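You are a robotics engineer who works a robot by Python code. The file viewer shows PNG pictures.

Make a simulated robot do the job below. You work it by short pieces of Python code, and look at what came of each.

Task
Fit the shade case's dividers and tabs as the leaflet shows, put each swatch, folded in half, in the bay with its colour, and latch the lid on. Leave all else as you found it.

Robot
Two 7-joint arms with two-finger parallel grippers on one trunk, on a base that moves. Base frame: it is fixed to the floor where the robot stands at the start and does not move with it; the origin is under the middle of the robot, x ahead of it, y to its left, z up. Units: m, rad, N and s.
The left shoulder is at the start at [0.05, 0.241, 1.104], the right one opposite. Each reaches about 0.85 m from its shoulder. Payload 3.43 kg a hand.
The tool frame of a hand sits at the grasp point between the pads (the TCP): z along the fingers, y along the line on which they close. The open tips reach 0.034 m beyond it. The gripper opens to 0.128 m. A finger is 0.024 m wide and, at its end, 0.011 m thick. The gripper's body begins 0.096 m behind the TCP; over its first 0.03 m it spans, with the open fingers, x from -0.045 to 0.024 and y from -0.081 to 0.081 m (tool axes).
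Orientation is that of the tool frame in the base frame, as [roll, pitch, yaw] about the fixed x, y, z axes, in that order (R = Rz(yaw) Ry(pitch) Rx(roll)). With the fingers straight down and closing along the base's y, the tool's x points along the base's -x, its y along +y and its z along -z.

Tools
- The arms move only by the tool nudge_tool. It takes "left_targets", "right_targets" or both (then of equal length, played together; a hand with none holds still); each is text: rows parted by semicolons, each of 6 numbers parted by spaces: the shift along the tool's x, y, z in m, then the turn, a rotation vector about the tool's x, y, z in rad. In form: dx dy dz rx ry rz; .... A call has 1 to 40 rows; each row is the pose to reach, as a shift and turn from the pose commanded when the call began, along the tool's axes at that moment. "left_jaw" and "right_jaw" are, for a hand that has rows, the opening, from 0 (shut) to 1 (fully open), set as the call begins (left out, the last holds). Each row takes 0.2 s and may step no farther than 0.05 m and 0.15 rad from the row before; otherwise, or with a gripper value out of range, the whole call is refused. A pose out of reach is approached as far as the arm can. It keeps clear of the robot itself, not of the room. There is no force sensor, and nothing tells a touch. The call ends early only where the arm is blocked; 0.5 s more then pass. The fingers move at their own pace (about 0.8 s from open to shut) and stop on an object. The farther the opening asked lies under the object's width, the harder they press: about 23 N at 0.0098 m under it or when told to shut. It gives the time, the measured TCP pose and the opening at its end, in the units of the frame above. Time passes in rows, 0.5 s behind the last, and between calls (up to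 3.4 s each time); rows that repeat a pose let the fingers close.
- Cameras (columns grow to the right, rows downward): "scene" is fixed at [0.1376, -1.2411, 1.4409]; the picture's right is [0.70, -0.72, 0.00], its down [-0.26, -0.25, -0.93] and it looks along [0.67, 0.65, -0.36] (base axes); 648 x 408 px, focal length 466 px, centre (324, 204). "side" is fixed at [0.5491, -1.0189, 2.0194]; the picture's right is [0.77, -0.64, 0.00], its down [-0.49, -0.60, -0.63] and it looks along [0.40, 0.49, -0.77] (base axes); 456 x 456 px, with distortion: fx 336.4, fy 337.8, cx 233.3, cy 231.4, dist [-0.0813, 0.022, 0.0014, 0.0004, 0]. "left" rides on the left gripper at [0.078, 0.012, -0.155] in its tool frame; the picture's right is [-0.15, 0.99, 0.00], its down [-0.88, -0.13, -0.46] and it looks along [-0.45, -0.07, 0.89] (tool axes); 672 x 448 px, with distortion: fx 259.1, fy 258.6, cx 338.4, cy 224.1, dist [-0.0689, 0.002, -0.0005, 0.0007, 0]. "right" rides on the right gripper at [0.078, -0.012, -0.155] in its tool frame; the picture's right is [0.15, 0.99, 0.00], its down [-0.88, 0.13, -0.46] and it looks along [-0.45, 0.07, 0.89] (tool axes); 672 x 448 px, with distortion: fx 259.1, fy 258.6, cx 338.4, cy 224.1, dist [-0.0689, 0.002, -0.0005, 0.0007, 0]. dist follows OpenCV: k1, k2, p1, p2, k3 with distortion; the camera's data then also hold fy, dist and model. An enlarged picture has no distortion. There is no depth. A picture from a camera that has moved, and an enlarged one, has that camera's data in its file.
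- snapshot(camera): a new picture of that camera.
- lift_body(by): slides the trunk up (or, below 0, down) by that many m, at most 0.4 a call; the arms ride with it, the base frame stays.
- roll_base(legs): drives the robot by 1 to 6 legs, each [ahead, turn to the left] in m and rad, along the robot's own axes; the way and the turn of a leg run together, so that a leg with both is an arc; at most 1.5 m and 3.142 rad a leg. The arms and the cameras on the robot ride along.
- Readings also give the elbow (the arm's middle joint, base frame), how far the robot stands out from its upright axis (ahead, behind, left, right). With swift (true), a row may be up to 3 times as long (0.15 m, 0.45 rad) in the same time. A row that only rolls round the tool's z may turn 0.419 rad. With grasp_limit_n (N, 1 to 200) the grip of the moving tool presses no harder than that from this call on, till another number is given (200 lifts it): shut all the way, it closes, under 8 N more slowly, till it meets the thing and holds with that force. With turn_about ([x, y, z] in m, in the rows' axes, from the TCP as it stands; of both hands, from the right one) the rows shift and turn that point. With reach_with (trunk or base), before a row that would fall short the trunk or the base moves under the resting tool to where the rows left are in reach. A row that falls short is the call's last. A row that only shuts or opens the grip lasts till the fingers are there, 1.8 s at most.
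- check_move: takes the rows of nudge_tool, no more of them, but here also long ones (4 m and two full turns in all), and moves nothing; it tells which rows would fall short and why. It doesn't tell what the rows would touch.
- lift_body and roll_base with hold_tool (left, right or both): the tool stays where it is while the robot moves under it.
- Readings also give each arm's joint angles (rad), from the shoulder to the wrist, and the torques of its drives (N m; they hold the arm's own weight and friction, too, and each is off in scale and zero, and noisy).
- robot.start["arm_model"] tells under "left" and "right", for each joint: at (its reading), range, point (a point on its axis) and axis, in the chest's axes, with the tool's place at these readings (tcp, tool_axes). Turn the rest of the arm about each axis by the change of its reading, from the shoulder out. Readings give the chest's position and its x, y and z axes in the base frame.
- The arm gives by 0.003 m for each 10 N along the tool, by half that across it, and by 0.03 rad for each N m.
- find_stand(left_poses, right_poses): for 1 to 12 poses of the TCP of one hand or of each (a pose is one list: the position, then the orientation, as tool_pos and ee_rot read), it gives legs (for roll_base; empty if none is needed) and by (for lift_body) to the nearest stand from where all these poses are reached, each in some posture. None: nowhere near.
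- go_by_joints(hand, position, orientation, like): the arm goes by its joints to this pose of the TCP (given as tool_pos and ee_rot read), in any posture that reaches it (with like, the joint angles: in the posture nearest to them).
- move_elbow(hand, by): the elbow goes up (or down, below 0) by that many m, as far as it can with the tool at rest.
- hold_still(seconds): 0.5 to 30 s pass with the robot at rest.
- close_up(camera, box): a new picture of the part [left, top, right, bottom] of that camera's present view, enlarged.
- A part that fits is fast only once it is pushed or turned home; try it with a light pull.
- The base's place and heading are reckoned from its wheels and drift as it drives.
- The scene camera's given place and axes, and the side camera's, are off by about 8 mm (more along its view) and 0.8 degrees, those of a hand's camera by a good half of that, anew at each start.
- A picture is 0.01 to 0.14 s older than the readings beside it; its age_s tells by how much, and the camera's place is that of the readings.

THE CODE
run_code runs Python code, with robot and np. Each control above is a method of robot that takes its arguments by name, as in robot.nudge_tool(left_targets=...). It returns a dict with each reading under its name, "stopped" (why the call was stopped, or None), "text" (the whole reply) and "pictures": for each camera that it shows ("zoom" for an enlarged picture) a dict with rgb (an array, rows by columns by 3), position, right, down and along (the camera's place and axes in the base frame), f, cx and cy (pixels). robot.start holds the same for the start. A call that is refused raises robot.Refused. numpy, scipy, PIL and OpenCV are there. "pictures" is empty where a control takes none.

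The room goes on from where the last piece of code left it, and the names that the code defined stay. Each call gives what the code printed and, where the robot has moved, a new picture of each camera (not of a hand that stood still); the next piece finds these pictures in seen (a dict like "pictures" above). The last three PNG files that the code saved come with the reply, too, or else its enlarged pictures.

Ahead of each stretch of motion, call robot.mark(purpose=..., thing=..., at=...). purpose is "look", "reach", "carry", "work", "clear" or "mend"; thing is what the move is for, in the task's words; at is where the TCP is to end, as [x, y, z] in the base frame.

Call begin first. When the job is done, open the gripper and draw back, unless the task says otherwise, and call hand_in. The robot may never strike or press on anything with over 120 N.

Request:
begin()

```text
The code runs in /workdir/runs/start0.
time_s: 0.0
left_tool_pos: [0.4548, 0.3385, 1.0197]
left_ee_rot: [-3.141, 0.0, -3.137]
left_finger_gap: 0.1282
left_joint angles: [1.655, 1.002, -1.197, 1.648, -1.484, 2.009, -2.466]
left_joint torques: [9.96, -1.6, 4.96, -1.06, 0.02, -0.22, -0.01]
left_elbow: [0.23, 0.4939, 1.1272]
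right_tool_pos: [0.4372, -0.0611, 0.978]
right_ee_rot: [-3.141, 0.003, -3.14]
right_finger_gap: 0.1279
right_joint angles: [1.831, 0.396, -1.546, 1.665, -1.318, 1.67, -1.855]
right_joint torques: [13.51, 0.32, 5.67, -1.33, 0.11, 0.12, 0.04]
right_elbow: [0.3361, -0.3443, 1.1785]
trunk travel left (down, up): [-0.275, 0.126]
robot x, y, heading: [-0.0001, -0.0002, -0.002]
stands out: [0.503, 0.28, 0.561, 0.398]
chest position: [-0.0003, 0.0, 1.104]
chest axes: [[1.0, 0.0, 0.0], [0.0, 1.0, 0.0], [0.0, 0.0, 1.0]]
at 0 s; pictures: scene, right, left, side
```

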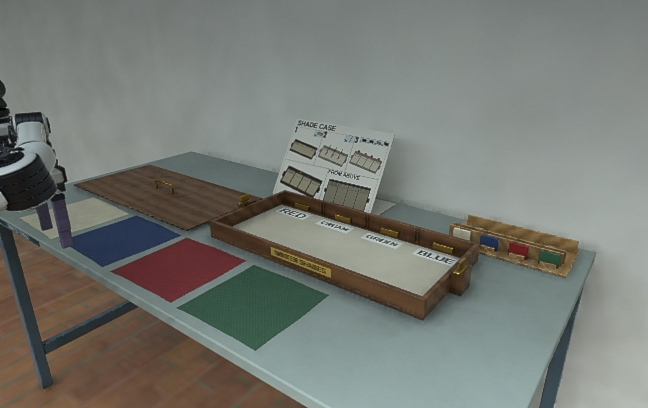

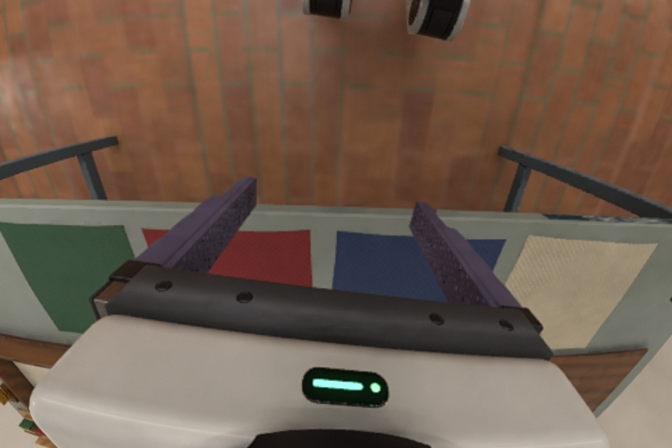

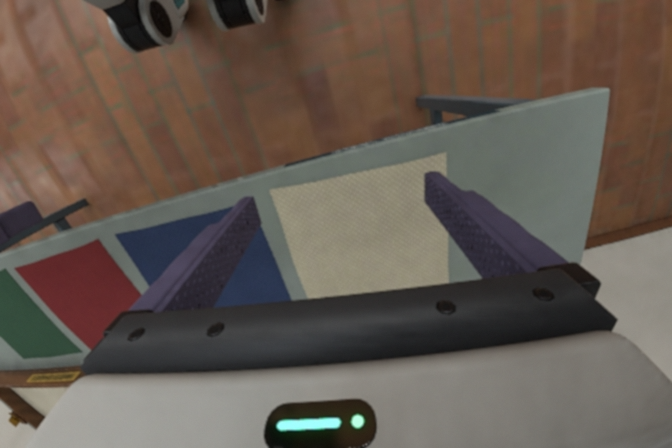

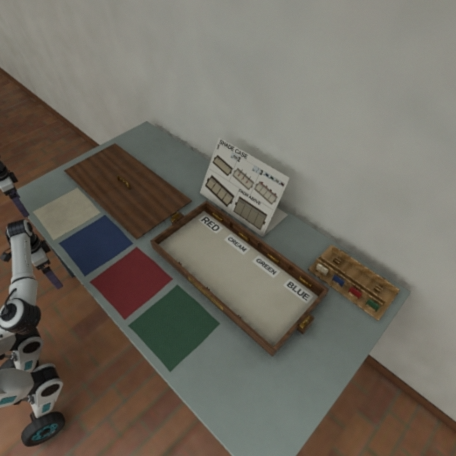

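```python
import numpy as np, cv2
from PIL import Image
print(robot.start.keys())
print({k:(v if k not in('pictures',) else None) for k,v in robot.start.items()})
for c,p in robot.start['pictures'].items():
    print(c,{k:v for k,v in p.items() if k!='rgb'})
def zoom(cam,box,name):
    r=robot.close_up(camera=cam,box=box)
    p=r['pictures']['zoom']
    Image.fromarray(p['rgb']).save(name)
    print(name,p['rgb'].shape,{k:v for k,v in p.items() if k!='rgb'})
    return p
z1=zoom('scene',[270,110,400,220],'a.png')
z2=zoom('side',[195,135,295,240],'b.png')
z3=zoom('scene',[440,200,590,290],'c.png')
```

```text
dict_keys(['stopped', 'text', 'time_s', 'left_tool_pos', 'left_ee_rot', 'left_finger_gap', 'left_joint angles', 'left_joint torques', 'left_elbow', 'right_tool_pos', 'right_ee_rot', 'right_finger_gap', 'right_joint angles', 'right_joint torques', 'right_elbow', 'trunk travel left (down, up)', 'robot x, y, heading', 'stands out', 'chest position', 'chest axes', 'pictures', 'arm_model'])
{'stopped': None, 'text': 'time_s: 0.0\nleft_tool_pos: [0.4548, 0.3385, 1.0197]\nleft_ee_rot: [-3.141, 0.0, -3.137]\nleft_finger_gap: 0.1282\nleft_joint angles: [1.655, 1.002, -1.197, 1.648, -1.484, 2.009, -2.466]\nleft_joint torques: [9.96, -1.6, 4.96, -1.06, 0.02, -0.22, -0.01]\nleft_elbow: [0.23, 0.4939, 1.1272]\nright_tool_pos: [0.4372, -0.0611, 0.978]\nright_ee_rot: [-3.141, 0.003, -3.14]\nright_finger_gap: 0.1279\nright_joint angles: [1.831, 0.396, -1.546, 1.665, -1.318, 1.67, -1.855]\nright_joint torques: [13.51, 0.32, 5.67, -1.33, 0.11, 0.12, 0.04]\nright_elbow: [0.3361, -0.3443, 1.1785]\ntrunk travel left (down, up): [-0.275, 0.126]\nrobot x, y, heading: [-0.0001, -0.0002, -0.002]\nstands out: [0.503, 0.28, 0.561, 0.398]\nchest position: [-0.0003, 0.0, 1.104]\nchest axes: [[1.0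, 0.0, 0.0], [0.0, 1.0, 0.0], [0.0, 0.0, 1.0]]', 'time_s': 0.0, 'left_tool_pos': [0.4548, 0.3385, 1.0197], 'left_ee_rot': [-3.141, 0.0, -3.137], 'left_finger_gap': 0.1282, 'left_joint angles': [1.655, 1.002, -1.197, 1.648, -1.484, 2.009, -2.466], 'left_joint torques': [9.96, -1.6, 4.96, -1.06, 0.02, -0.22, -0.01], 'left_elbow': [0.23, 0.4939, 1.1272], 'right_tool_pos': [0.4372, -0.0611, 0.978], 'right_ee_rot': [-3.141, 0.003, -3.14], 'right_finger_gap': 0.1279, 'right_joint angles': [1.831, 0.396, -1.546, 1.665, -1.318, 1.67, -1.855], 'right_joint torques': [13.51, 0.32, 5.67, -1.33, 0.11, 0.12, 0.04], 'right_elbow': [0.3361, -0.3443, 1.1785], 'trunk travel left (down, up)': [-0.275, 0.126], 'robot x, y, heading': [-0.0001, -0.0002, -0.002], 'stands out': [0.503, 0.28, 0.561, 0.398], 'chest position': [-0.0003, 0.0, 1.104], 'chest axes': [[1.0, 0.0, 0.0], [0.0, 1.0, 0.0], [0.0, 0.0, 1.0]], 'pictures': None, 'arm_model': {'left': {'at': [1.6551, 1.00147, -1.19677, 1.64846, -1.48353, 2.0094, -2.46528], 'range': [[-1.15192, 2.96706], [-0.40143, 2.56563], [-2.56563, 2.56563], [0.03491, 2.51327], [-2.86234, 2.86234], [-2.00713, 2.00713], [-3.00197, 3.00197]], 'point': [[0.05, 0.1768, 0.0], [0.05, 0.2412, 0.0], [0.1, 0.3195, 0.0042], [0.2315, 0.4922, 0.0227], [0.3112, 0.4539, 0.0651], [0.4554, 0.3385, 0.1518], [0.4554, 0.3385, 0.0968]], 'axis': [[0.0, -1.0, 0.0], [-0.0843, 0.0, 0.9964], [-0.5372, -0.8422, -0.0454], [0.385, -0.197, -0.9016], [-0.7065, 0.5657, -0.4253], [0.6251, 0.7806, -0.0002], [-0.0004, 0.0005, 1.0]], 'slides': [False, False, False, False, False, False, False], 'tcp': [0.4555, 0.3384, -0.0842], 'tool_axes': [[-1.0, -0.001, -0.0004], [-0.001, 1.0, -0.0005], [0.0004, -0.0005, -1.0]]}, 'right': {'at': [1.83155, 0.39567, -1.54706, 1.66592, -1.31825, 1.67011, -1.85528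], 'range': [[-1.15192, 2.96706], [-0.40143, 2.56563], [-2.56563, 2.56563], [0.03491, 2.51327], [-2.86234, 2.86234], [-2.00713, 2.00713], [-3.00197, 3.00197]], 'point': [[0.05, -0.1767, 0.0], [0.05, -0.2411, 0.0], [0.1329, -0.277, 0.0221], [0.3337, -0.3422, 0.0762], [0.379, -0.2564, 0.0907], [0.4361, -0.0617, 0.1109], [0.4361, -0.0616, 0.0559]], 'axis': [[0.0, -1.0, 0.0], [0.2579, 0.0, -0.9662], [0.8915, -0.3855, 0.238], [-0.2666, -0.0218, 0.9636], [0.2799, 0.9549, 0.0991], [-0.9596, 0.2813, 0.0001], [-0.0001, 0.0001, -1.0]], 'slides': [False, False, False, False, False, False, False], 'tcp': [0.4361, -0.0616, -0.1251], 'tool_axes': [[-1.0, 0.0006, 0.0001], [0.0006, 1.0, 0.0001], [-0.0001, 0.0001, -1.0]]}}}
scene {'position': array([ 0.1376, -1.2411,  1.4409]), 'right': array([ 0.698 , -0.7161,  0.    ]), 'down': array([-0.2561, -0.2497, -0.9338]), 'along': array([ 0.6687,  0.6518, -0.3577]), 'f': 466.2, 'cx': 324.0, 'cy': 204.0, 'age_s': 0.123}
right {'position': array([ 0.36  , -0.0721,  1.1355]), 'right': array([-1.449e-01,  9.894e-01, -6.000e-04]), 'down': array([0.8814, 0.1294, 0.4544]), 'along': array([ 0.4498,  0.0653, -0.8908]), 'f': 259.1, 'cx': 338.4, 'cy': 224.1, 'fy': 258.6, 'dist': array([-0.0689,  0.002 , -0.0005,  0.0007,  0.    ]), 'model': 'radial', 'age_s': 0.031}
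left {'position': array([0.3779, 0.3498, 1.1758]), 'right': array([ 1.445e-01,  9.895e-01, -3.000e-04]), 'down': array([ 0.8805, -0.1285,  0.4564]), 'along': array([ 0.4515, -0.0662, -0.8898]), 'f': 259.1, 'cx': 338.4, 'cy': 224.1, 'fy': 258.6, 'dist': array([-0.0689,  0.002 , -0.0005,  0.0007,  0.    ]), 'model': 'radial', 'age_s': 0.019}
side {'position': array([ 0.5491, -1.0189,  2.0194]), 'right': array([ 0.7707, -0.6371,  0.    ]), 'down': array([-0.4926, -0.5959, -0.6342]), 'along': array([ 0.4041,  0.4888, -0.7731]), 'f': 336.4, 'cx': 233.3, 'cy': 231.4, 'fy': 337.8, 'dist': array([-0.0813,  0.022 ,  0.0014,  0.0004,  0.    ]), 'model': 'radial', 'age_s': 0.085}
a.png (408, 648, 3) {'position': array([ 0.1376, -1.2411,  1.4409]), 'right': array([ 0.698 , -0.7161,  0.    ]), 'down': array([-0.2561, -0.2497, -0.9338]), 'along': array([ 0.6687,  0.6518, -0.3577]), 'f': 1729.1, 'cx': 283.2, 'cy': 348.7, 'age_s': 0.123}
b.png (456, 456, 3) {'position': array([ 0.5491, -1.0189,  2.0194]), 'right': array([ 0.7707, -0.6371,  0.    ]), 'down': array([-0.4926, -0.5959, -0.6342]), 'along': array([ 0.4041,  0.4888, -0.7731]), 'f': 1453.7, 'cx': 176.8, 'cy': 419.1, 'age_s': 0.085}
c.png (408, 648, 3) {'position': array([ 0.1376, -1.2411,  1.4409]), 'right': array([ 0.698 , -0.7161,  0.    ]), 'down': array([-0.2561, -0.2497, -0.9338]), 'along': array([ 0.6687,  0.6518, -0.3577]), 'f': 2013.9, 'cx': -501.1, 'cy': 26.9, 'age_s': 0.123}
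at 0 s; pictures: a.png, b.png, c.png
```

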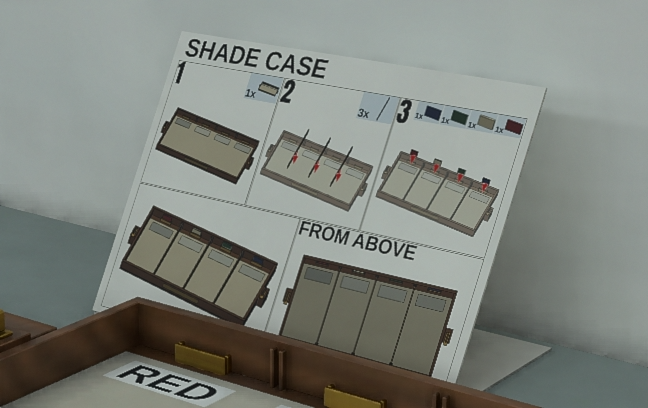

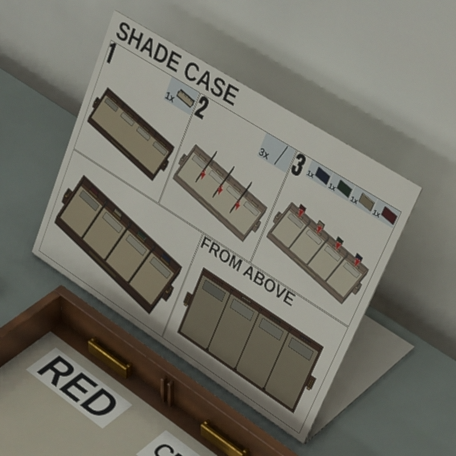

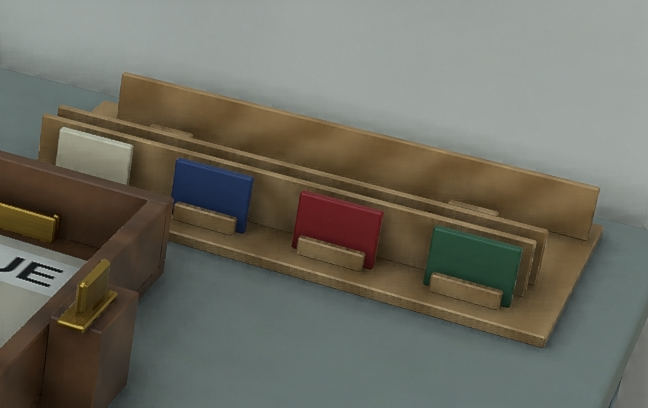

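```python
z=zoom('scene',[345,135,390,180],'a.png')
z=zoom('scene',[275,162,330,200],'b.png')
z=zoom('scene',[322,174,380,214],'c.png')
```

```text
a.png (408, 648, 3) {'position': array([ 0.1376, -1.2411,  1.4409]), 'right': array([ 0.698 , -0.7161,  0.    ]), 'down': array([-0.2561, -0.2497, -0.9338]), 'along': array([ 0.6687,  0.6518, -0.3577]), 'f': 4226.7, 'cx': -70.4, 'cy': 625.6, 'age_s': 0.123}
b.png (408, 648, 3) {'position': array([ 0.1376, -1.2411,  1.4409]), 'right': array([ 0.698 , -0.7161,  0.    ]), 'down': array([-0.2561, -0.2497, -0.9338]), 'along': array([ 0.6687,  0.6518, -0.3577]), 'f': 5005.3, 'cx': 554.8, 'cy': 450.9, 'age_s': 0.123}
c.png (408, 648, 3) {'position': array([ 0.1376, -1.2411,  1.4409]), 'right': array([ 0.698 , -0.7161,  0.    ]), 'down': array([-0.2561, -0.2497, -0.9338]), 'along': array([ 0.6687,  0.6518, -0.3577]), 'f': 4755.1, 'cx': 48.6, 'cy': 306.0, 'age_s': 0.123}
at 0 s; pictures: a.png, b.png, c.png
```

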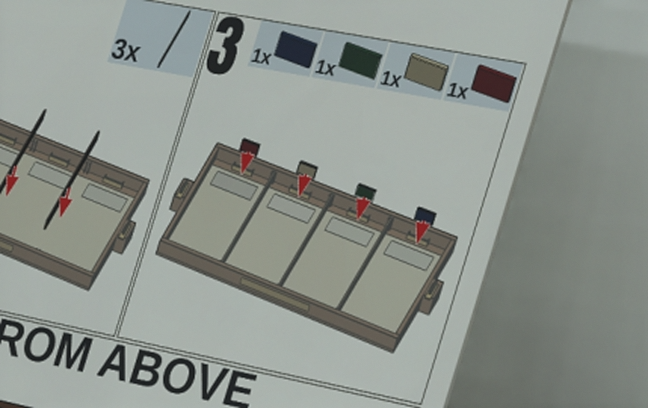

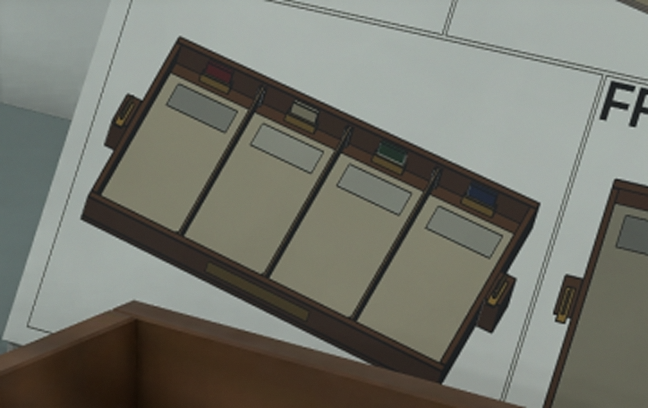

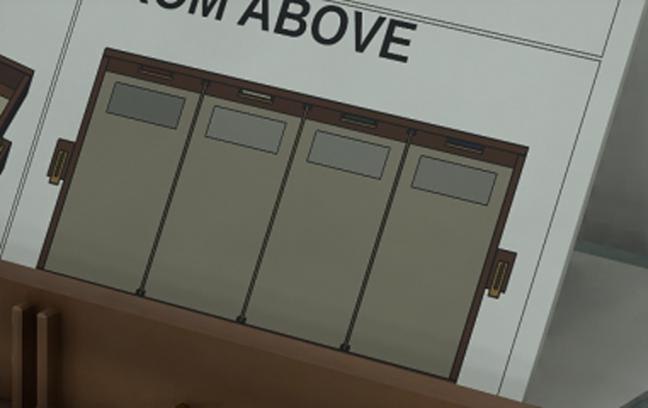

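```python
z=zoom('side',[305,240,405,330],'a.png')
z=zoom('side',[140,190,240,290],'b.png')
z=zoom('side',[240,255,340,360],'c.png')
```

```text
a.png (456, 456, 3) {'position': array([ 0.5491, -1.0189,  2.0194]), 'right': array([ 0.7707, -0.6371,  0.    ]), 'down': array([-0.4926, -0.5959, -0.6342]), 'along': array([ 0.4041,  0.4888, -0.7731]), 'f': 1472.0, 'cx': -314.9, 'cy': -10.9, 'age_s': 0.085}
b.png (456, 456, 3) {'position': array([ 0.5491, -1.0189,  2.0194]), 'right': array([ 0.7707, -0.6371,  0.    ]), 'down': array([-0.4926, -0.5959, -0.6342]), 'along': array([ 0.4041,  0.4888, -0.7731]), 'f': 1522.1, 'cx': 425.6, 'cy': 188.9, 'age_s': 0.085}
c.png (456, 456, 3) {'position': array([ 0.5491, -1.0189,  2.0194]), 'right': array([ 0.7707, -0.6371,  0.    ]), 'down': array([-0.4926, -0.5959, -0.6342]), 'along': array([ 0.4041,  0.4888, -0.7731]), 'f': 1436.9, 'cx': -18.3, 'cy': -100.4, 'age_s': 0.085}
at 0 s; pictures: a.png, b.png, c.png
```

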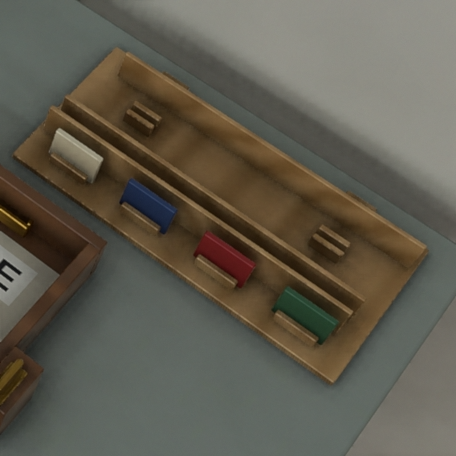

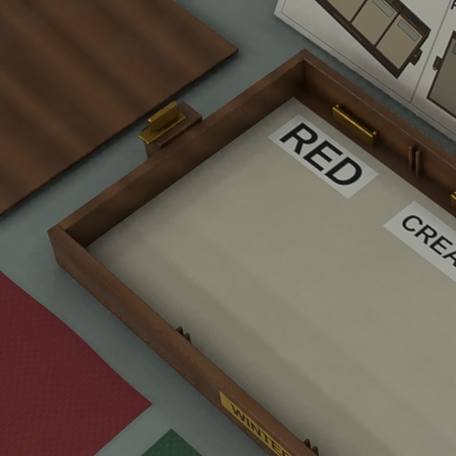

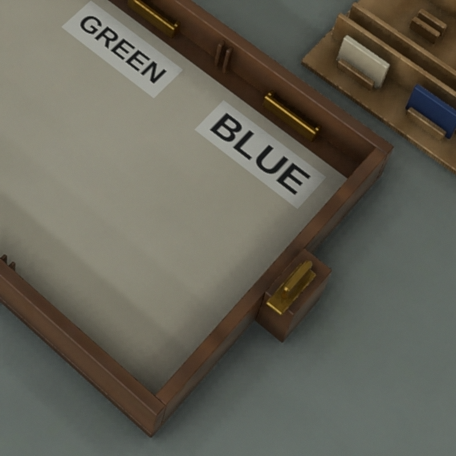

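```python
z=zoom('scene',[200,180,330,262],'a.png')
z=zoom('scene',[380,220,490,325],'b.png')
z=zoom('scene',[65,150,260,240],'c.png')
```

```text
a.png (408, 648, 3) {'position': array([ 0.1376, -1.2411,  1.4409]), 'right': array([ 0.698 , -0.7161,  0.    ]), 'down': array([-0.2561, -0.2497, -0.9338]), 'along': array([ 0.6687,  0.6518, -0.3577]), 'f': 2319.5, 'cx': 617.6, 'cy': 119.4, 'age_s': 0.123}
b.png (408, 648, 3) {'position': array([ 0.1376, -1.2411,  1.4409]), 'right': array([ 0.698 , -0.7161,  0.    ]), 'down': array([-0.2561, -0.2497, -0.9338]), 'along': array([ 0.6687,  0.6518, -0.3577]), 'f': 1811.4, 'cx': -107.3, 'cy': -62.2, 'age_s': 0.123}
c.png (408, 648, 3) {'position': array([ 0.1376, -1.2411,  1.4409]), 'right': array([ 0.698 , -0.7161,  0.    ]), 'down': array([-0.2561, -0.2497, -0.9338]), 'along': array([ 0.6687,  0.6518, -0.3577]), 'f': 1549.2, 'cx': 860.7, 'cy': 233.9, 'age_s': 0.123}
at 0 s; pictures: a.png, b.png, c.png
```

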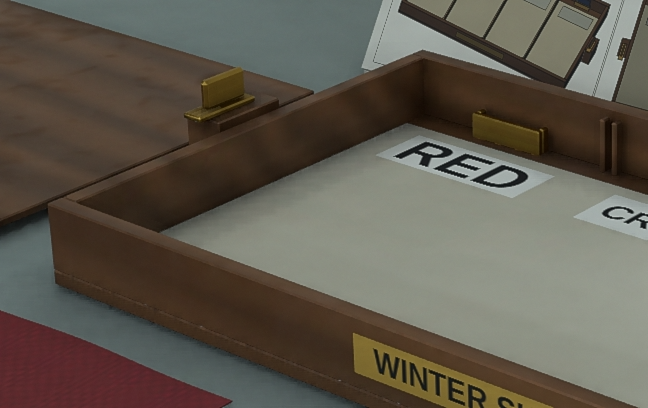

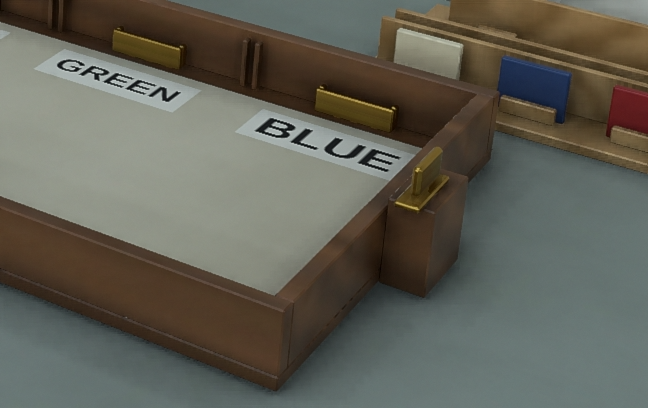

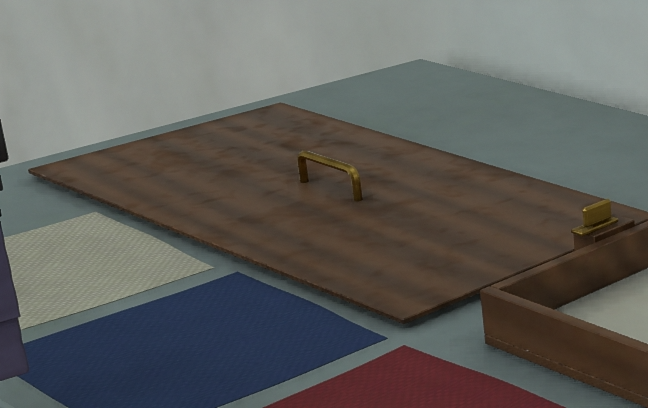

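```python
z=zoom('scene',[440,205,520,265],'a.png')
z=zoom('scene',[515,225,590,285],'b.png')
z=zoom('side',[335,262,400,327],'c.png')
```

```text
a.png (408, 648, 3) {'position': array([ 0.1376, -1.2411,  1.4409]), 'right': array([ 0.698 , -0.7161,  0.    ]), 'down': array([-0.2561, -0.2497, -0.9338]), 'along': array([ 0.6687,  0.6518, -0.3577]), 'f': 3170.0, 'cx': -736.8, 'cy': -6.8, 'age_s': 0.123}
b.png (408, 648, 3) {'position': array([ 0.1376, -1.2411,  1.4409]), 'right': array([ 0.698 , -0.7161,  0.    ]), 'down': array([-0.2561, -0.2497, -0.9338]), 'along': array([ 0.6687,  0.6518, -0.3577]), 'f': 3170.0, 'cx': -1229.8, 'cy': -142.8, 'age_s': 0.123}
c.png (456, 456, 3) {'position': array([ 0.5491, -1.0189,  2.0194]), 'right': array([ 0.7707, -0.6371,  0.    ]), 'down': array([-0.4926, -0.5959, -0.6342]), 'along': array([ 0.4041,  0.4888, -0.7731]), 'f': 2247.9, 'cx': -684.7, 'cy': -199.9, 'age_s': 0.085}
at 0 s; pictures: a.png, b.png, c.png
```

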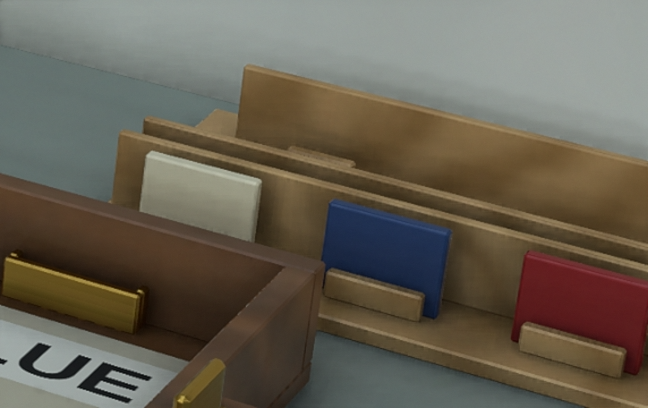

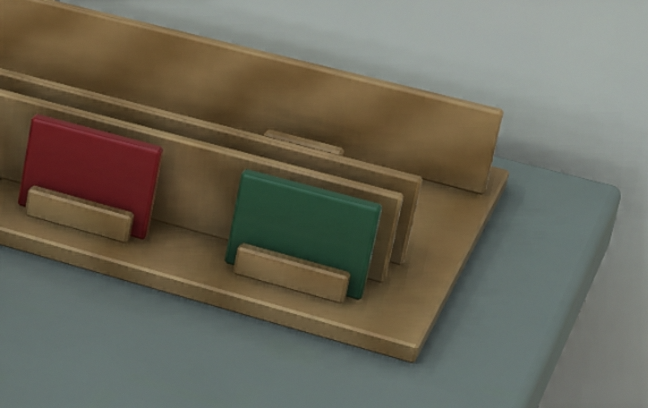

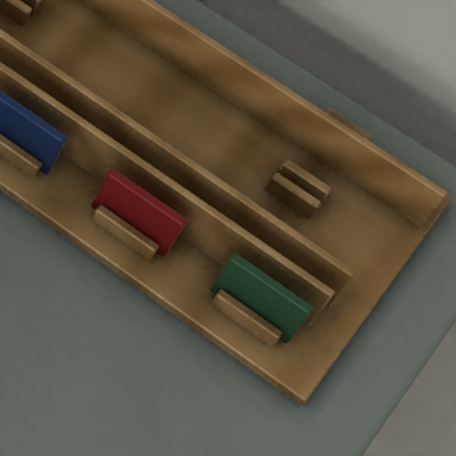

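```python
def ray(p,u,v):
    f=p['f'];fy=p.get('fy',f)
    if 'dist' in p and p['dist'] is not None:
        K=np.array([[f,0,p['cx']],[0,fy,p['cy']],[0,0,1]])
        xy=cv2.undistortPointsIter(np.array([[[u,v]]],float),K,np.array(p['dist'],float),None,None,(3,100,1e-9))[0,0]
    else:
        xy=np.array([(u-p['cx'])/f,(v-p['cy'])/fy])
    d=np.array(p['right'])*xy[0]+np.array(p['down'])*xy[1]+np.array(p['along'])
    return np.array(p['position'],float),d/np.linalg.norm(d)
def proj(p,X):
    X=np.atleast_2d(X)-np.array(p['position'])
    c=np.stack([X@p['right'],X@p['down'],X@p['along']],1)
    f=p['f'];fy=p.get('fy',f)
    x=c[:,0]/c[:,2];y=c[:,1]/c[:,2]
    if 'dist' in p and p['dist'] is not None:
        k1,k2,p1,p2,k3=p['dist'];r2=x*x+y*y
        s=1+k1*r2+k2*r2*r2+k3*r2**3
        x,y=x*s+2*p1*x*y+p2*(r2+2*x*x),y*s+p1*(r2+2*y*y)+2*p2*x*y
    return np.stack([f*x+p['cx'],fy*y+p['cy']],1)
def onz(p,u,v,z):
    o,d=ray(p,u,v);return o+d*(z-o[2])/d[2]
def tri(*obs):
    A=np.zeros((3,3));b=np.zeros(3);rs=[]
    for p,u,v in obs:
        o,d=ray(p,u,v);M=np.eye(3)-np.outer(d,d);A+=M;b+=M@o;rs.append((o,M))
    X=np.linalg.solve(A,b)
    return X,[round(float(np.linalg.norm(M@(X-o))),4) for o,M in rs]
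np.set_printoptions(precision=4,suppress=True,linewidth=160)
SC=robot.start['pictures']['scene'];SD=robot.start['pictures']['side']
def mk(base,f,cx,cy):
    return dict(position=base['position'],right=base['right'],down=base['down'],along=base['along'],f=f,cx=cx,cy=cy)
sA=mk(SC,2319.5,617.6,119.4); sB=mk(SC,1811.4,-107.3,-62.2); sC=mk(SC,1549.2,860.7,233.9); sR=mk(SC,2013.9,-501.1,26.9)
dR=mk(SD,1472.0,-314.9,-10.9); dA=mk(SD,1522.1,425.6,188.9); dB=mk(SD,1436.9,-18.3,-100.4)
pts={'case FL top':((sA,49,201),(dA,49,230)),
'case BL top':((sA,422,50),(dA,305,50)),
'case FR top':((sB,290,306),(dB,160,411)),
'case BR top':((sB,499,94),(dB,393,149)),
'case FR bot':((sB,277,390),(dB,153,436)),
'rack FR':((sR,545,342),(dR,334,379)),
'rack BR':((sR,603,227),(dR,427,252)),
'div3 top L':((sR,123,73),(dR,126,54)),
'div3 top R':((sR,599,187),(dR,426,248)),
'div2 top L':((sR,60,106),(dR,66,96)),
'div2 top R':((sR,547,230),(dR,362,303)),
'div1 top L':((sR,43,114),(dR,52,107)),
'div1 top R':((sR,535,241),(dR,352,313)),
'cream top L':((sR,61,128),(dR,58,129)),
'green top R':((sR,521,247),(dR,336,322)),
'lid BR':((sA,313,92),(dA,239,51)),
'green sw FR':((SC,254,350),(SD,170,369)),
'green sw BR':((SC,329,295),(SD,219,323)),
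'green sw BL':((SC,254,264),(SD,177,285)),
'green sw FL':((SC,177,307),(SD,129,325)),
'red BR':((SC,246,261),(SD,173,278)),
'red FR':((SC,171,302),(SD,125,318)),
'red FL':((SC,111,271),(SD,90,282)),
'red BL':((SC,186,238),(SD,137,246)),
'blue BR':((sC,387,338),(SD,132,242)),
'blue BL':((sC,237,272),(SD,103,214)),
'cream BR':((sC,214,267),(SD,101,211)),
'cream BL':((sC,96,212),(SD,77,188)),
'lid FR':((sC,404,321),(SD,138,238)),
'lid FL':((sC,28,171),(SD,65,170)),
'lid BL':((sC,280,103),(SD,115,143)),
'table BL':((sC,421,60),(SD,147,121)),
'table BR':((SC,596,251),(SD,410,290)),
}
for k,o in pts.items(): print(k,*tri(*o))
```

```text
case FL top [ 0.8251 -0.1124  0.8955] [0.0124, 0.0124]
case BL top [ 1.1469 -0.0829  0.9041] [0.0121, 0.0121]
case FR top [ 0.916  -0.7937  0.8877] [0.0014, 0.0014]
case BR top [ 1.2336 -0.758   0.8961] [0.003, 0.003]
case FR bot [ 0.9147 -0.7927  0.8321] [0.0027, 0.0027]
rack FR [ 1.3162 -0.9556  0.8421] [0.0007, 0.0007]
rack BR [ 1.4747 -0.937   0.8542] [0.0014, 0.0014]
div3 top L [ 1.4084 -0.6331  0.8941] [0.0046, 0.0046]
div3 top R [ 1.4474 -0.9366  0.8919] [0.0017, 0.0017]
div2 top L [ 1.3288 -0.6284  0.8913] [0.0045, 0.0045]
div2 top R [ 1.3599 -0.9331  0.8921] [0.0005, 0.0005]
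div1 top L [ 1.3089 -0.6277  0.8912] [0.0053, 0.0053]
div1 top R [ 1.3474 -0.932   0.8888] [0.0014, 0.0014]
cream top L [ 1.2945 -0.6486  0.8918] [0.0045, 0.0045]
green top R [ 1.3291 -0.9292  0.8905] [0.0007, 0.0007]
lid BR [ 1.1147 -0.0015  0.8599] [0.0136, 0.0136]
green sw FR [ 0.607  -0.5902  0.8144] [0.006, 0.006]
green sw BR [ 0.8447 -0.5727  0.8323] [0.0029, 0.0029]
green sw BL [ 0.8079 -0.3369  0.8411] [0.0084, 0.0084]
green sw FL [ 0.5705 -0.3567  0.8269] [0.0109, 0.0109]
red BR [ 0.8152 -0.2922  0.8307] [0.0093, 0.0093]
red FR [ 0.5734 -0.3202  0.8229] [0.0097, 0.0097]
red FL [ 0.5325 -0.0889  0.8322] [0.0129, 0.0129]
red BL [ 0.777  -0.0499  0.8331] [0.0138, 0.0138]
blue BR [ 0.7736 -0.0203  0.8345] [0.0093, 0.0093]
blue BL [0.7441 0.2172 0.8405] [0.011, 0.011]
cream BR [0.7414 0.2515 0.8358] [0.0168, 0.0168]
cream BL [0.7118 0.4744 0.8461] [0.0175, 0.0175]
lid FR [ 0.7999 -0.0188  0.8417] [0.0154, 0.0154]
lid FL [0.7113 0.6577 0.8493] [0.0235, 0.0235]
lid BL [1.0318 0.6753 0.8636] [0.0208, 0.0208]
table BL [1.2938 0.7623 0.8578] [0.0213, 0.0213]
table BR [ 1.5177 -0.9657  0.8468] [0.001, 0.001]
at 0 s; pictures: none, as the robot has not moved
```

```python
import time
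z=zoom('side',[0,150,200,456],'a.png')
z=zoom('right',[200,0,520,120],'b.png')
z=zoom('scene',[0,60,200,400],'c.png')
print([m for m in dir(robot) if not m.startswith('_')])
import inspect
for m in ['nudge_tool','find_stand','check_move','go_by_joints','roll_base','lift_body','mark','move_elbow']:
    try: print(m,inspect.signature(getattr(robot,m)),getattr(robot,m).__doc__)
    except Exception as e: print(m,e)
```

```text
a.png (456, 456, 3) {'position': array([ 0.5491, -1.0189,  2.0194]), 'right': array([ 0.7707, -0.6371,  0.    ]), 'down': array([-0.4926, -0.5959, -0.6342]), 'along': array([ 0.4041,  0.4888, -0.7731]), 'f': 476.2, 'cx': 353.5, 'cy': 120.0, 'age_s': 0.085}
b.png (448, 672, 3) {'position': array([ 0.36  , -0.0721,  1.1355]), 'right': array([-0.1449,  0.9894, -0.0006]), 'down': array([0.8814, 0.1294, 0.4544]), 'along': array([ 0.4498,  0.0653, -0.8908]), 'f': 494.5, 'cx': 287.9, 'cy': 562.1, 'age_s': 0.031}
c.png (408, 648, 3) {'position': array([ 0.1376, -1.2411,  1.4409]), 'right': array([ 0.698 , -0.7161,  0.    ]), 'down': array([-0.2561, -0.2497, -0.9338]), 'along': array([ 0.6687,  0.6518, -0.3577]), 'f': 559.4, 'cx': 388.8, 'cy': 172.8, 'age_s': 0.123}
['Refused', 'start']
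nudge_tool (**given) None
find_stand (**given) None
check_move (**given) None
go_by_joints (**given) None
roll_base (**given) None
lift_body (**given) None
mark (**given) None
move_elbow (**given) None
at 0 s; pictures: a.png, b.png, c.png
```

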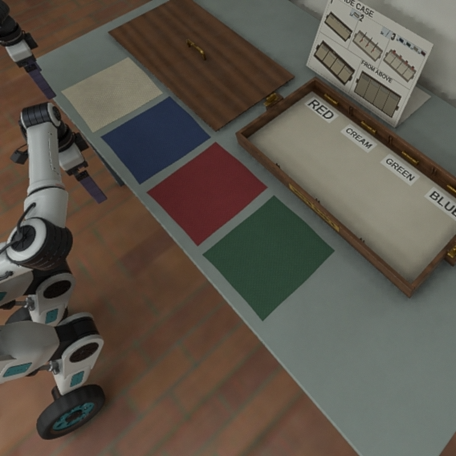

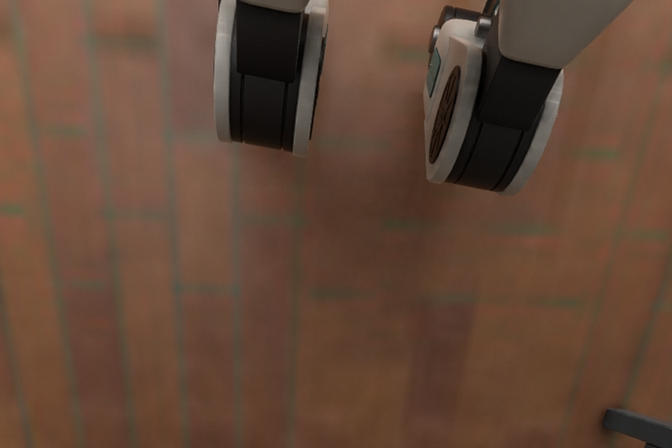

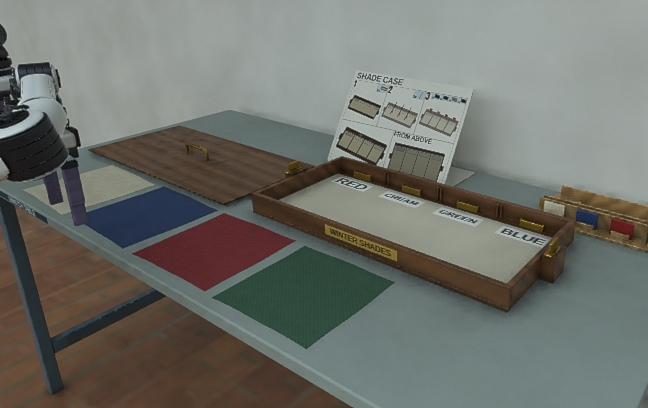

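```python
from scipy.spatial.transform import Rotation as Rot
th=0.125
def Rz(a): return Rot.from_euler('z',a).as_matrix()
def toT(X): return Rz(-th)@np.array(X)
def fromT(X): return Rz(th)@np.array(X)
for k,o in pts.items(): print(k,toT(tri(*o)[0]))
for nm,p,uv in [('edge',SC,(350,390)),('edge',SC,(100,280)),('edgeR',SC,(548,380)),('edgeS',SD,(255,454)),('edgeS',SD,(130,325)),('edgeSR',SD,(292,454)),('edgeSR',SD,(380,333)),('FL',SD,(18,189))]:
    print(nm,toT(onz(p,*uv,0.835)))
def eul(R): return Rot.from_matrix(R).as_euler('xyz')
Rdown=np.array([[-1,0,0],[0,1,0],[0,0,-1.]])
def Rtool(yaw,tilt=0):
    # tilt>0: fingers lean forward (away from robot)
    return Rz(yaw)@Rot.from_euler('y',-tilt).as_matrix()@Rdown
def P6(p,R): return [float(x) for x in list(p)+list(eul(R))]
def fs(L=None,Rr=None):
    kw={}
    if L: kw['left_poses']=L
    if Rr: kw['right_poses']=Rr
    try:
        r=robot.find_stand(**kw); print(r['text'])
    except robot.Refused as e: print('REF',e)
fs(Rr=[P6([1.425,-0.785,0.88],Rtool(th+np.pi/2))])
fs(Rr=[P6([1.425,-0.785,0.88],Rtool(th))])
fs(Rr=[P6([1.03,-0.43,0.88],Rtool(th))])
fs(Rr=[P6([1.17,-0.35,0.88],Rtool(th+np.pi/2))])
fs(L=[P6([1.17,-0.35,0.88],Rtool(th-np.pi/2))])
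```

```text
case FL top [ 0.8047 -0.2144  0.8955]
case BL top [ 1.1276 -0.2253  0.9041]
case FR top [ 0.8099 -0.9017  0.8877]
case BR top [ 1.1294 -0.9059  0.8961]
case FR bot [ 0.8087 -0.9005  0.8321]
rack FR [ 1.1868 -1.1122  0.8421]
rack BR [ 1.3464 -1.1136  0.8542]
div3 top L [ 1.3184 -0.8038  0.8941]
div3 top R [ 1.3193 -1.1097  0.8919]
div2 top L [ 1.24   -0.7892  0.8913]
div2 top R [ 1.2329 -1.0954  0.8921]
div1 top L [ 1.2204 -0.786   0.8912]
div1 top R [ 1.2207 -1.0927  0.8888]
cream top L [ 1.2036 -0.8049  0.8918]
green top R [ 1.2028 -1.0876  0.8905]
lid BR [ 1.1058 -0.1404  0.8599]
green sw FR [ 0.5287 -0.6613  0.8144]
green sw BR [ 0.7667 -0.6736  0.8323]
green sw BL [ 0.7596 -0.435   0.8411]
green sw FL [ 0.5216 -0.425   0.8269]
red BR [ 0.7724 -0.3915  0.8307]
red FR [ 0.529  -0.3892  0.8229]
red FL [ 0.5172 -0.1546  0.8322]
red BL [ 0.7647 -0.1464  0.8331]
blue BR [ 0.7651 -0.1166  0.8345]
blue BL [0.7654 0.1228 0.8405]
cream BR [0.767  0.1571 0.8358]
cream BL [0.7654 0.3819 0.8461]
lid FR [ 0.7913 -0.1184  0.8417]
lid FL [0.7877 0.5638 0.8493]
lid BL [1.108  0.5414 0.8636]
table BL [1.3787 0.595  0.8578]
table BR [ 1.3855 -1.1474  0.8468]
edge [ 0.5332 -0.8895  0.835 ]
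edge [ 0.467  -0.1657  0.835 ]
edgeR [ 0.7726 -1.1644  0.835 ]
edgeS [ 0.5405 -1.0536  0.835 ]
edgeS [ 0.5307 -0.441   0.835 ]
edgeSR [ 0.6165 -1.1357  0.835 ]
edgeSR [ 1.1452 -1.1432  0.835 ]
FL [0.5577 0.6124 0.835 ]
legs: None
by: None
legs: None
by: None
legs: [[0.0, -0.785], [0.4243, 0.0], [0.0, 1.833]]
by: 0.0
legs: [[0.0, -0.876], [0.5858, 0.0], [0.0, 2.447]]
by: -0.1
legs: [[0.0, -0.785], [0.5303, 0.0], [0.0, -0.785]]
by: -0.1
at 0 s; pictures: scene, side
```

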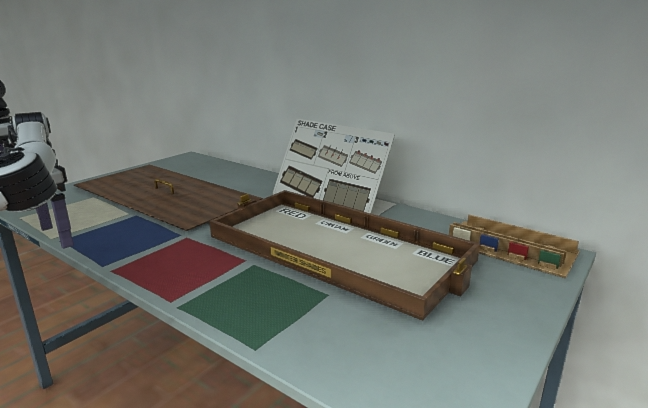

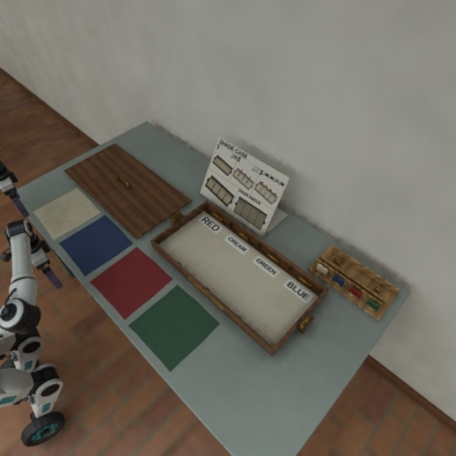

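```python
AM=robot.start['arm_model']
def fk(hand,q,allp=False):
    m=AM[hand];T=np.eye(4);ps=[];ax=[]
    for i in range(7):
        a=np.array(m['axis'][i]);a/=np.linalg.norm(a);p=np.array(m['point'][i])
        ps.append(T[:3,:3]@p+T[:3,3]);ax.append(T[:3,:3]@a)
        R=Rot.from_rotvec(a*(q[i]-m['at'][i])).as_matrix()
        M=np.eye(4);M[:3,:3]=R;M[:3,3]=p-R@p
        T=T@M
    P=T[:3,:3]@np.array(m['tcp'])+T[:3,3];R=T[:3,:3]@np.array(m['tool_axes']).T
    return (P,R,np.array(ps),np.array(ax)) if allp else (P,R)
q=np.array(AM['left']['at'])
for q4 in [0.035,0.2,0.4,0.6,1.0,1.65,2.5]:
    q[3]=q4;P,R,ps,ax=fk('left',q,True);print(q4,np.linalg.norm(ps[5]-ps[1]),np.linalg.norm(P-ps[5]))
def stand_of(legs,s=(0,0,0)):
    x,y,h=s
    for d,a in legs:
        if abs(a)<1e-9: x+=d*np.cos(h);y+=d*np.sin(h)
        else:
            x+=d/a*(np.sin(h+a)-np.sin(h));y+=-d/a*(np.cos(h+a)-np.cos(h))
        h+=a
    return x,y,h
for u in [1.1,1.15,1.2,1.25,1.3,1.35]:
  for hand in 'LR':
    p=fromT([u,-0.2,0.95])
    r=robot.find_stand(**{('left_poses' if hand=='L' else 'right_poses'):[P6(p,Rtool(th))]})
    if r['legs'] is not None:
        s=stand_of(r['legs']);print(u,hand,toT([s[0],s[1],0]),s[2]-th,r['by'])
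    else: print(u,hand,None)
# robot's right wheel, knee, table legs
print('wheel',toT(onz(SD,44,429,0.1)),onz(SD,44,429,0.1))
print('leg foot',toT(onz(SC,46,387,0.0)))
```

```text
0.035 0.61057417368329 0.23600004237287744
0.2 0.6109173463519458 0.2360000423728776
0.4 0.6057652467987119 0.23600004237287758
0.6 0.5945621837037872 0.23600004237287753
1.0 0.5545107024354529 0.23600004237287756
1.65 0.4433649103709992 0.23600004237287756
2.5 0.2305206921963722 0.23600004237287753
1.1 L None
1.1 R [ 0.2884 -0.1115  0.    ] 1.446 0.1
1.15 L None
1.15 R None
1.2 L None
1.2 R None
1.25 L None
1.25 R None
1.3 L None
1.3 R None
1.35 L None
1.35 R None
wheel [-0.0569 -0.1868  0.1   ] [-0.0332 -0.1924  0.1   ]
leg foot [0.525  0.6498 0.    ]
at 0 s; pictures: scene, side
```

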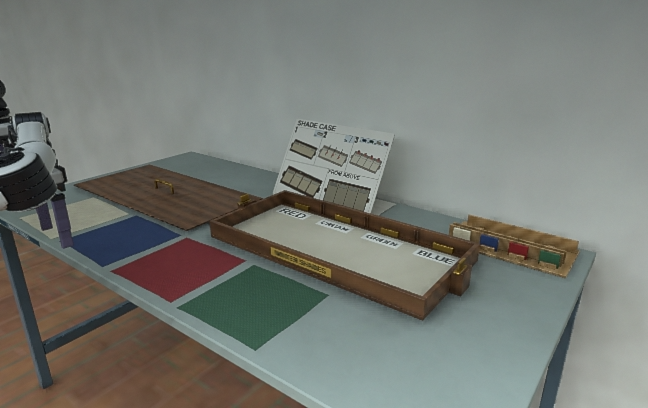

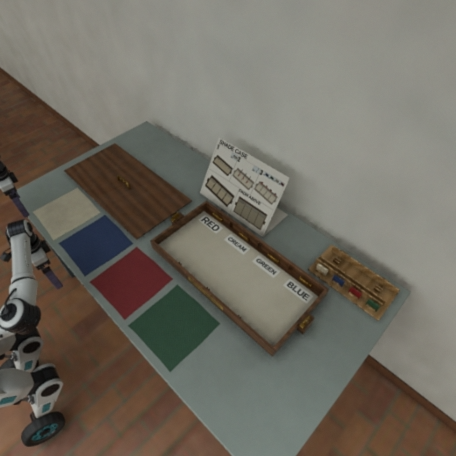

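```python
def probe(L=None,Rr=None,tag=''):
    kw={}
    if L: kw['left_poses']=L
    if Rr: kw['right_poses']=Rr
    r=robot.find_stand(**kw)
    if r['legs'] is not None:
        s=stand_of(r['legs']);print(tag,toT([s[0],s[1],0])[:2],round(s[2]-th,3),r['by'],'base',np.round(s,3))
    else: print(tag,None)
t=time.time()
for u in [0.8,0.85,0.9,0.93,0.96,1.0]:
    probe([P6(fromT([u,0.1,0.9]),Rtool(th))],[P6(fromT([u,-0.38,0.9]),Rtool(th))],f'both {u}')
for u in [1.12,1.15,1.18,1.21]:
    probe([P6(fromT([u,-0.5,0.9]),Rtool(th-np.pi/2))],None,f'L {u}')
    probe(None,[P6(fromT([u,-0.5,0.9]),Rtool(th+np.pi/2))],f'R {u}')
print(time.time()-t)
```

```text
both 0.8 [ 0.2977 -0.0374] -0.125 0.0 base [0.3 0.  0. ]
both 0.85 [ 0.3438 -0.2702] -0.125 0.0 base [ 0.375 -0.225  0.   ]
both 0.9 [ 0.3438 -0.2702] -0.125 0.0 base [ 0.375 -0.225  0.   ]
both 0.93 None
both 0.96 None
both 1.0 None
L 1.12 [ 0.3255 -0.4187] -1.695 -0.1 base [ 0.375 -0.375 -1.57 ]
R 1.12 [ 0.316  -0.4932] 1.446 -0.1 base [ 0.375 -0.45   1.571]
L 1.15 None
R 1.15 None
L 1.18 None
R 1.18 None
L 1.21 None
R 1.21 None
4.028178453445435
at 0 s; pictures: scene, side
```

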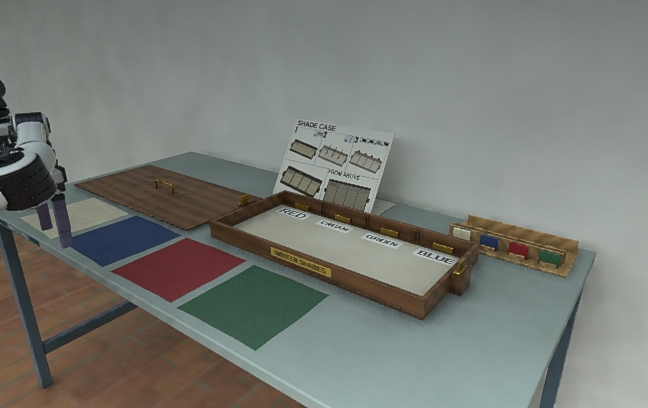

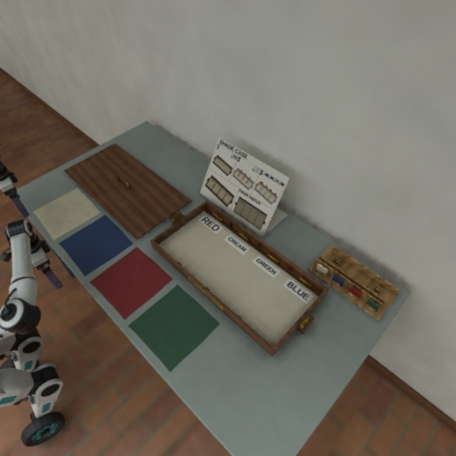

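```python
import pickle
SIZE={'scene':(648,408),'side':(456,456),'left':(672,448),'right':(672,448)}
def hires(cam,box=None,s=4):
    """tiled enlarged picture, pinhole, s times the native focal length"""
    W,H=SIZE[cam]
    base=robot.snapshot(camera=cam)['pictures'][cam]
    if box is None: box=[0,0,W,H]
    l,t,r,b=[float(x) for x in box];l=max(l,0);t=max(t,0);r=min(r,W);b=min(b,H)
    tw,thh=W/s,H/s
    nx=max(1,int(np.ceil((r-l-tw)/(tw*0.85)-1e-6))+1);ny=max(1,int(np.ceil((b-t-thh)/(thh*0.85)-1e-6))+1)
    xs=np.linspace(l,r-tw,nx) if nx>1 else [min(max((l+r-tw)/2,0),W-tw)]
    ys=np.linspace(t,b-thh,ny) if ny>1 else [min(max((t+b-thh)/2,0),H-thh)]
    tiles=[robot.close_up(camera=cam,box=[float(x),float(y),float(x+tw),float(y+thh)])['pictures']['zoom'] for y in ys for x in xs]
    F=base['f']*s
    x0=min(-z['cx']/z['f'] for z in tiles);x1=max((W-z['cx'])/z['f'] for z in tiles)
    y0=min(-z['cy']/z['f'] for z in tiles);y1=max((H-z['cy'])/z['f'] for z in tiles)
    cx,cy=-x0*F,-y0*F;w,h=int((x1-x0)*F),int((y1-y0)*F)
    acc=np.zeros((h,w,3),np.float32);wt=np.zeros((h,w),np.float32)
    wy=np.minimum(np.arange(H)+1,H-np.arange(H));wx=np.minimum(np.arange(W)+1,W-np.arange(W))
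    w0=np.minimum(np.minimum(wy[:,None],wx[None,:]),30).astype(np.float32)**2
    for z in tiles:
        k=F/z['f']
        M=np.array([[k,0,cx-k*z['cx']+0.5*k-0.5],[0,k,cy-k*z['cy']+0.5*k-0.5]])
        ww=cv2.warpAffine(w0,M,(w,h));im=cv2.warpAffine(z['rgb'].astype(np.float32),M,(w,h),flags=cv2.INTER_CUBIC,borderMode=cv2.BORDER_REPLICATE)
        acc+=im*ww[...,None];wt+=ww
    rgb=np.clip(acc/np.maximum(wt,1e-6)[...,None],0,255).astype(np.uint8)
    z=tiles[0]
    return dict(rgb=rgb,position=z['position'],right=z['right'],down=z['down'],along=z['along'],f=F,cx=cx-0.5,cy=cy-0.5,cam=cam)
def save(p,name,box=None,k=1,gain=1.0,grid=0):
    im=p['rgb'] if isinstance(p,dict) else p
    l=t=0
    if box is not None:
        l,t,r,b=[int(x) for x in box];l=max(l,0);t=max(t,0);im=im[t:b,l:r]
    im=np.clip(im.astype(np.float32)*gain,0,255).astype(np.uint8)
    if k!=1: im=cv2.resize(im,None,fx=k,fy=k,interpolation=cv2.INTER_CUBIC if k>1 else cv2.INTER_AREA)
    im=np.ascontiguousarray(im)
    if grid:
        for x in range((l//grid+1)*grid,int(l+im.shape[1]/k),grid):
            X=int((x-l+.5)*k);cv2.line(im,(X,0),(X,8),(255,255,0),1);cv2.putText(im,str(x),(X+2,18),0,0.38,(255,255,0),1)
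        for y in range((t//grid+1)*grid,int(t+im.shape[0]/k),grid):
            Y=int((y-t+.5)*k);cv2.line(im,(0,Y),(8,Y),(255,255,0),1);cv2.putText(im,str(y),(10,Y+4),0,0.38,(255,255,0),1)
    Image.fromarray(im).save(name)
t=time.time()
H0={'scene':hires('scene',[0,100,648,408],5),'side':hires('side',[0,110,430,456],5),'left':hires('left',[0,0,672,448],3),'right':hires('right',[0,0,672,448],3)}
print(time.time()-t)
for k,v in H0.items(): print(k,v['rgb'].shape,v['f'],v['cx'],v['cy'])
pickle.dump(H0,open('H0.pkl','wb'))
save(H0['scene'],'a.png',k=0.5);save(H0['side'],'b.png',k=0.6);save(H0['right'],'c.png',k=0.5)
```

```text
117.6503746509552
scene (1540, 3240, 3) 2331.0 1619.569501051096 519.5223089793642
side (1834, 2278, 3) 1682.0 1240.2920726010946 644.7034830430797
left (1915, 2822, 3) 777.3000000000001 1455.2516504443506 948.941780821918
right (1915, 2822, 3) 777.3000000000001 1455.2516504443506 948.941780821918
at 0 s; pictures: a.png, b.png, c.png
```

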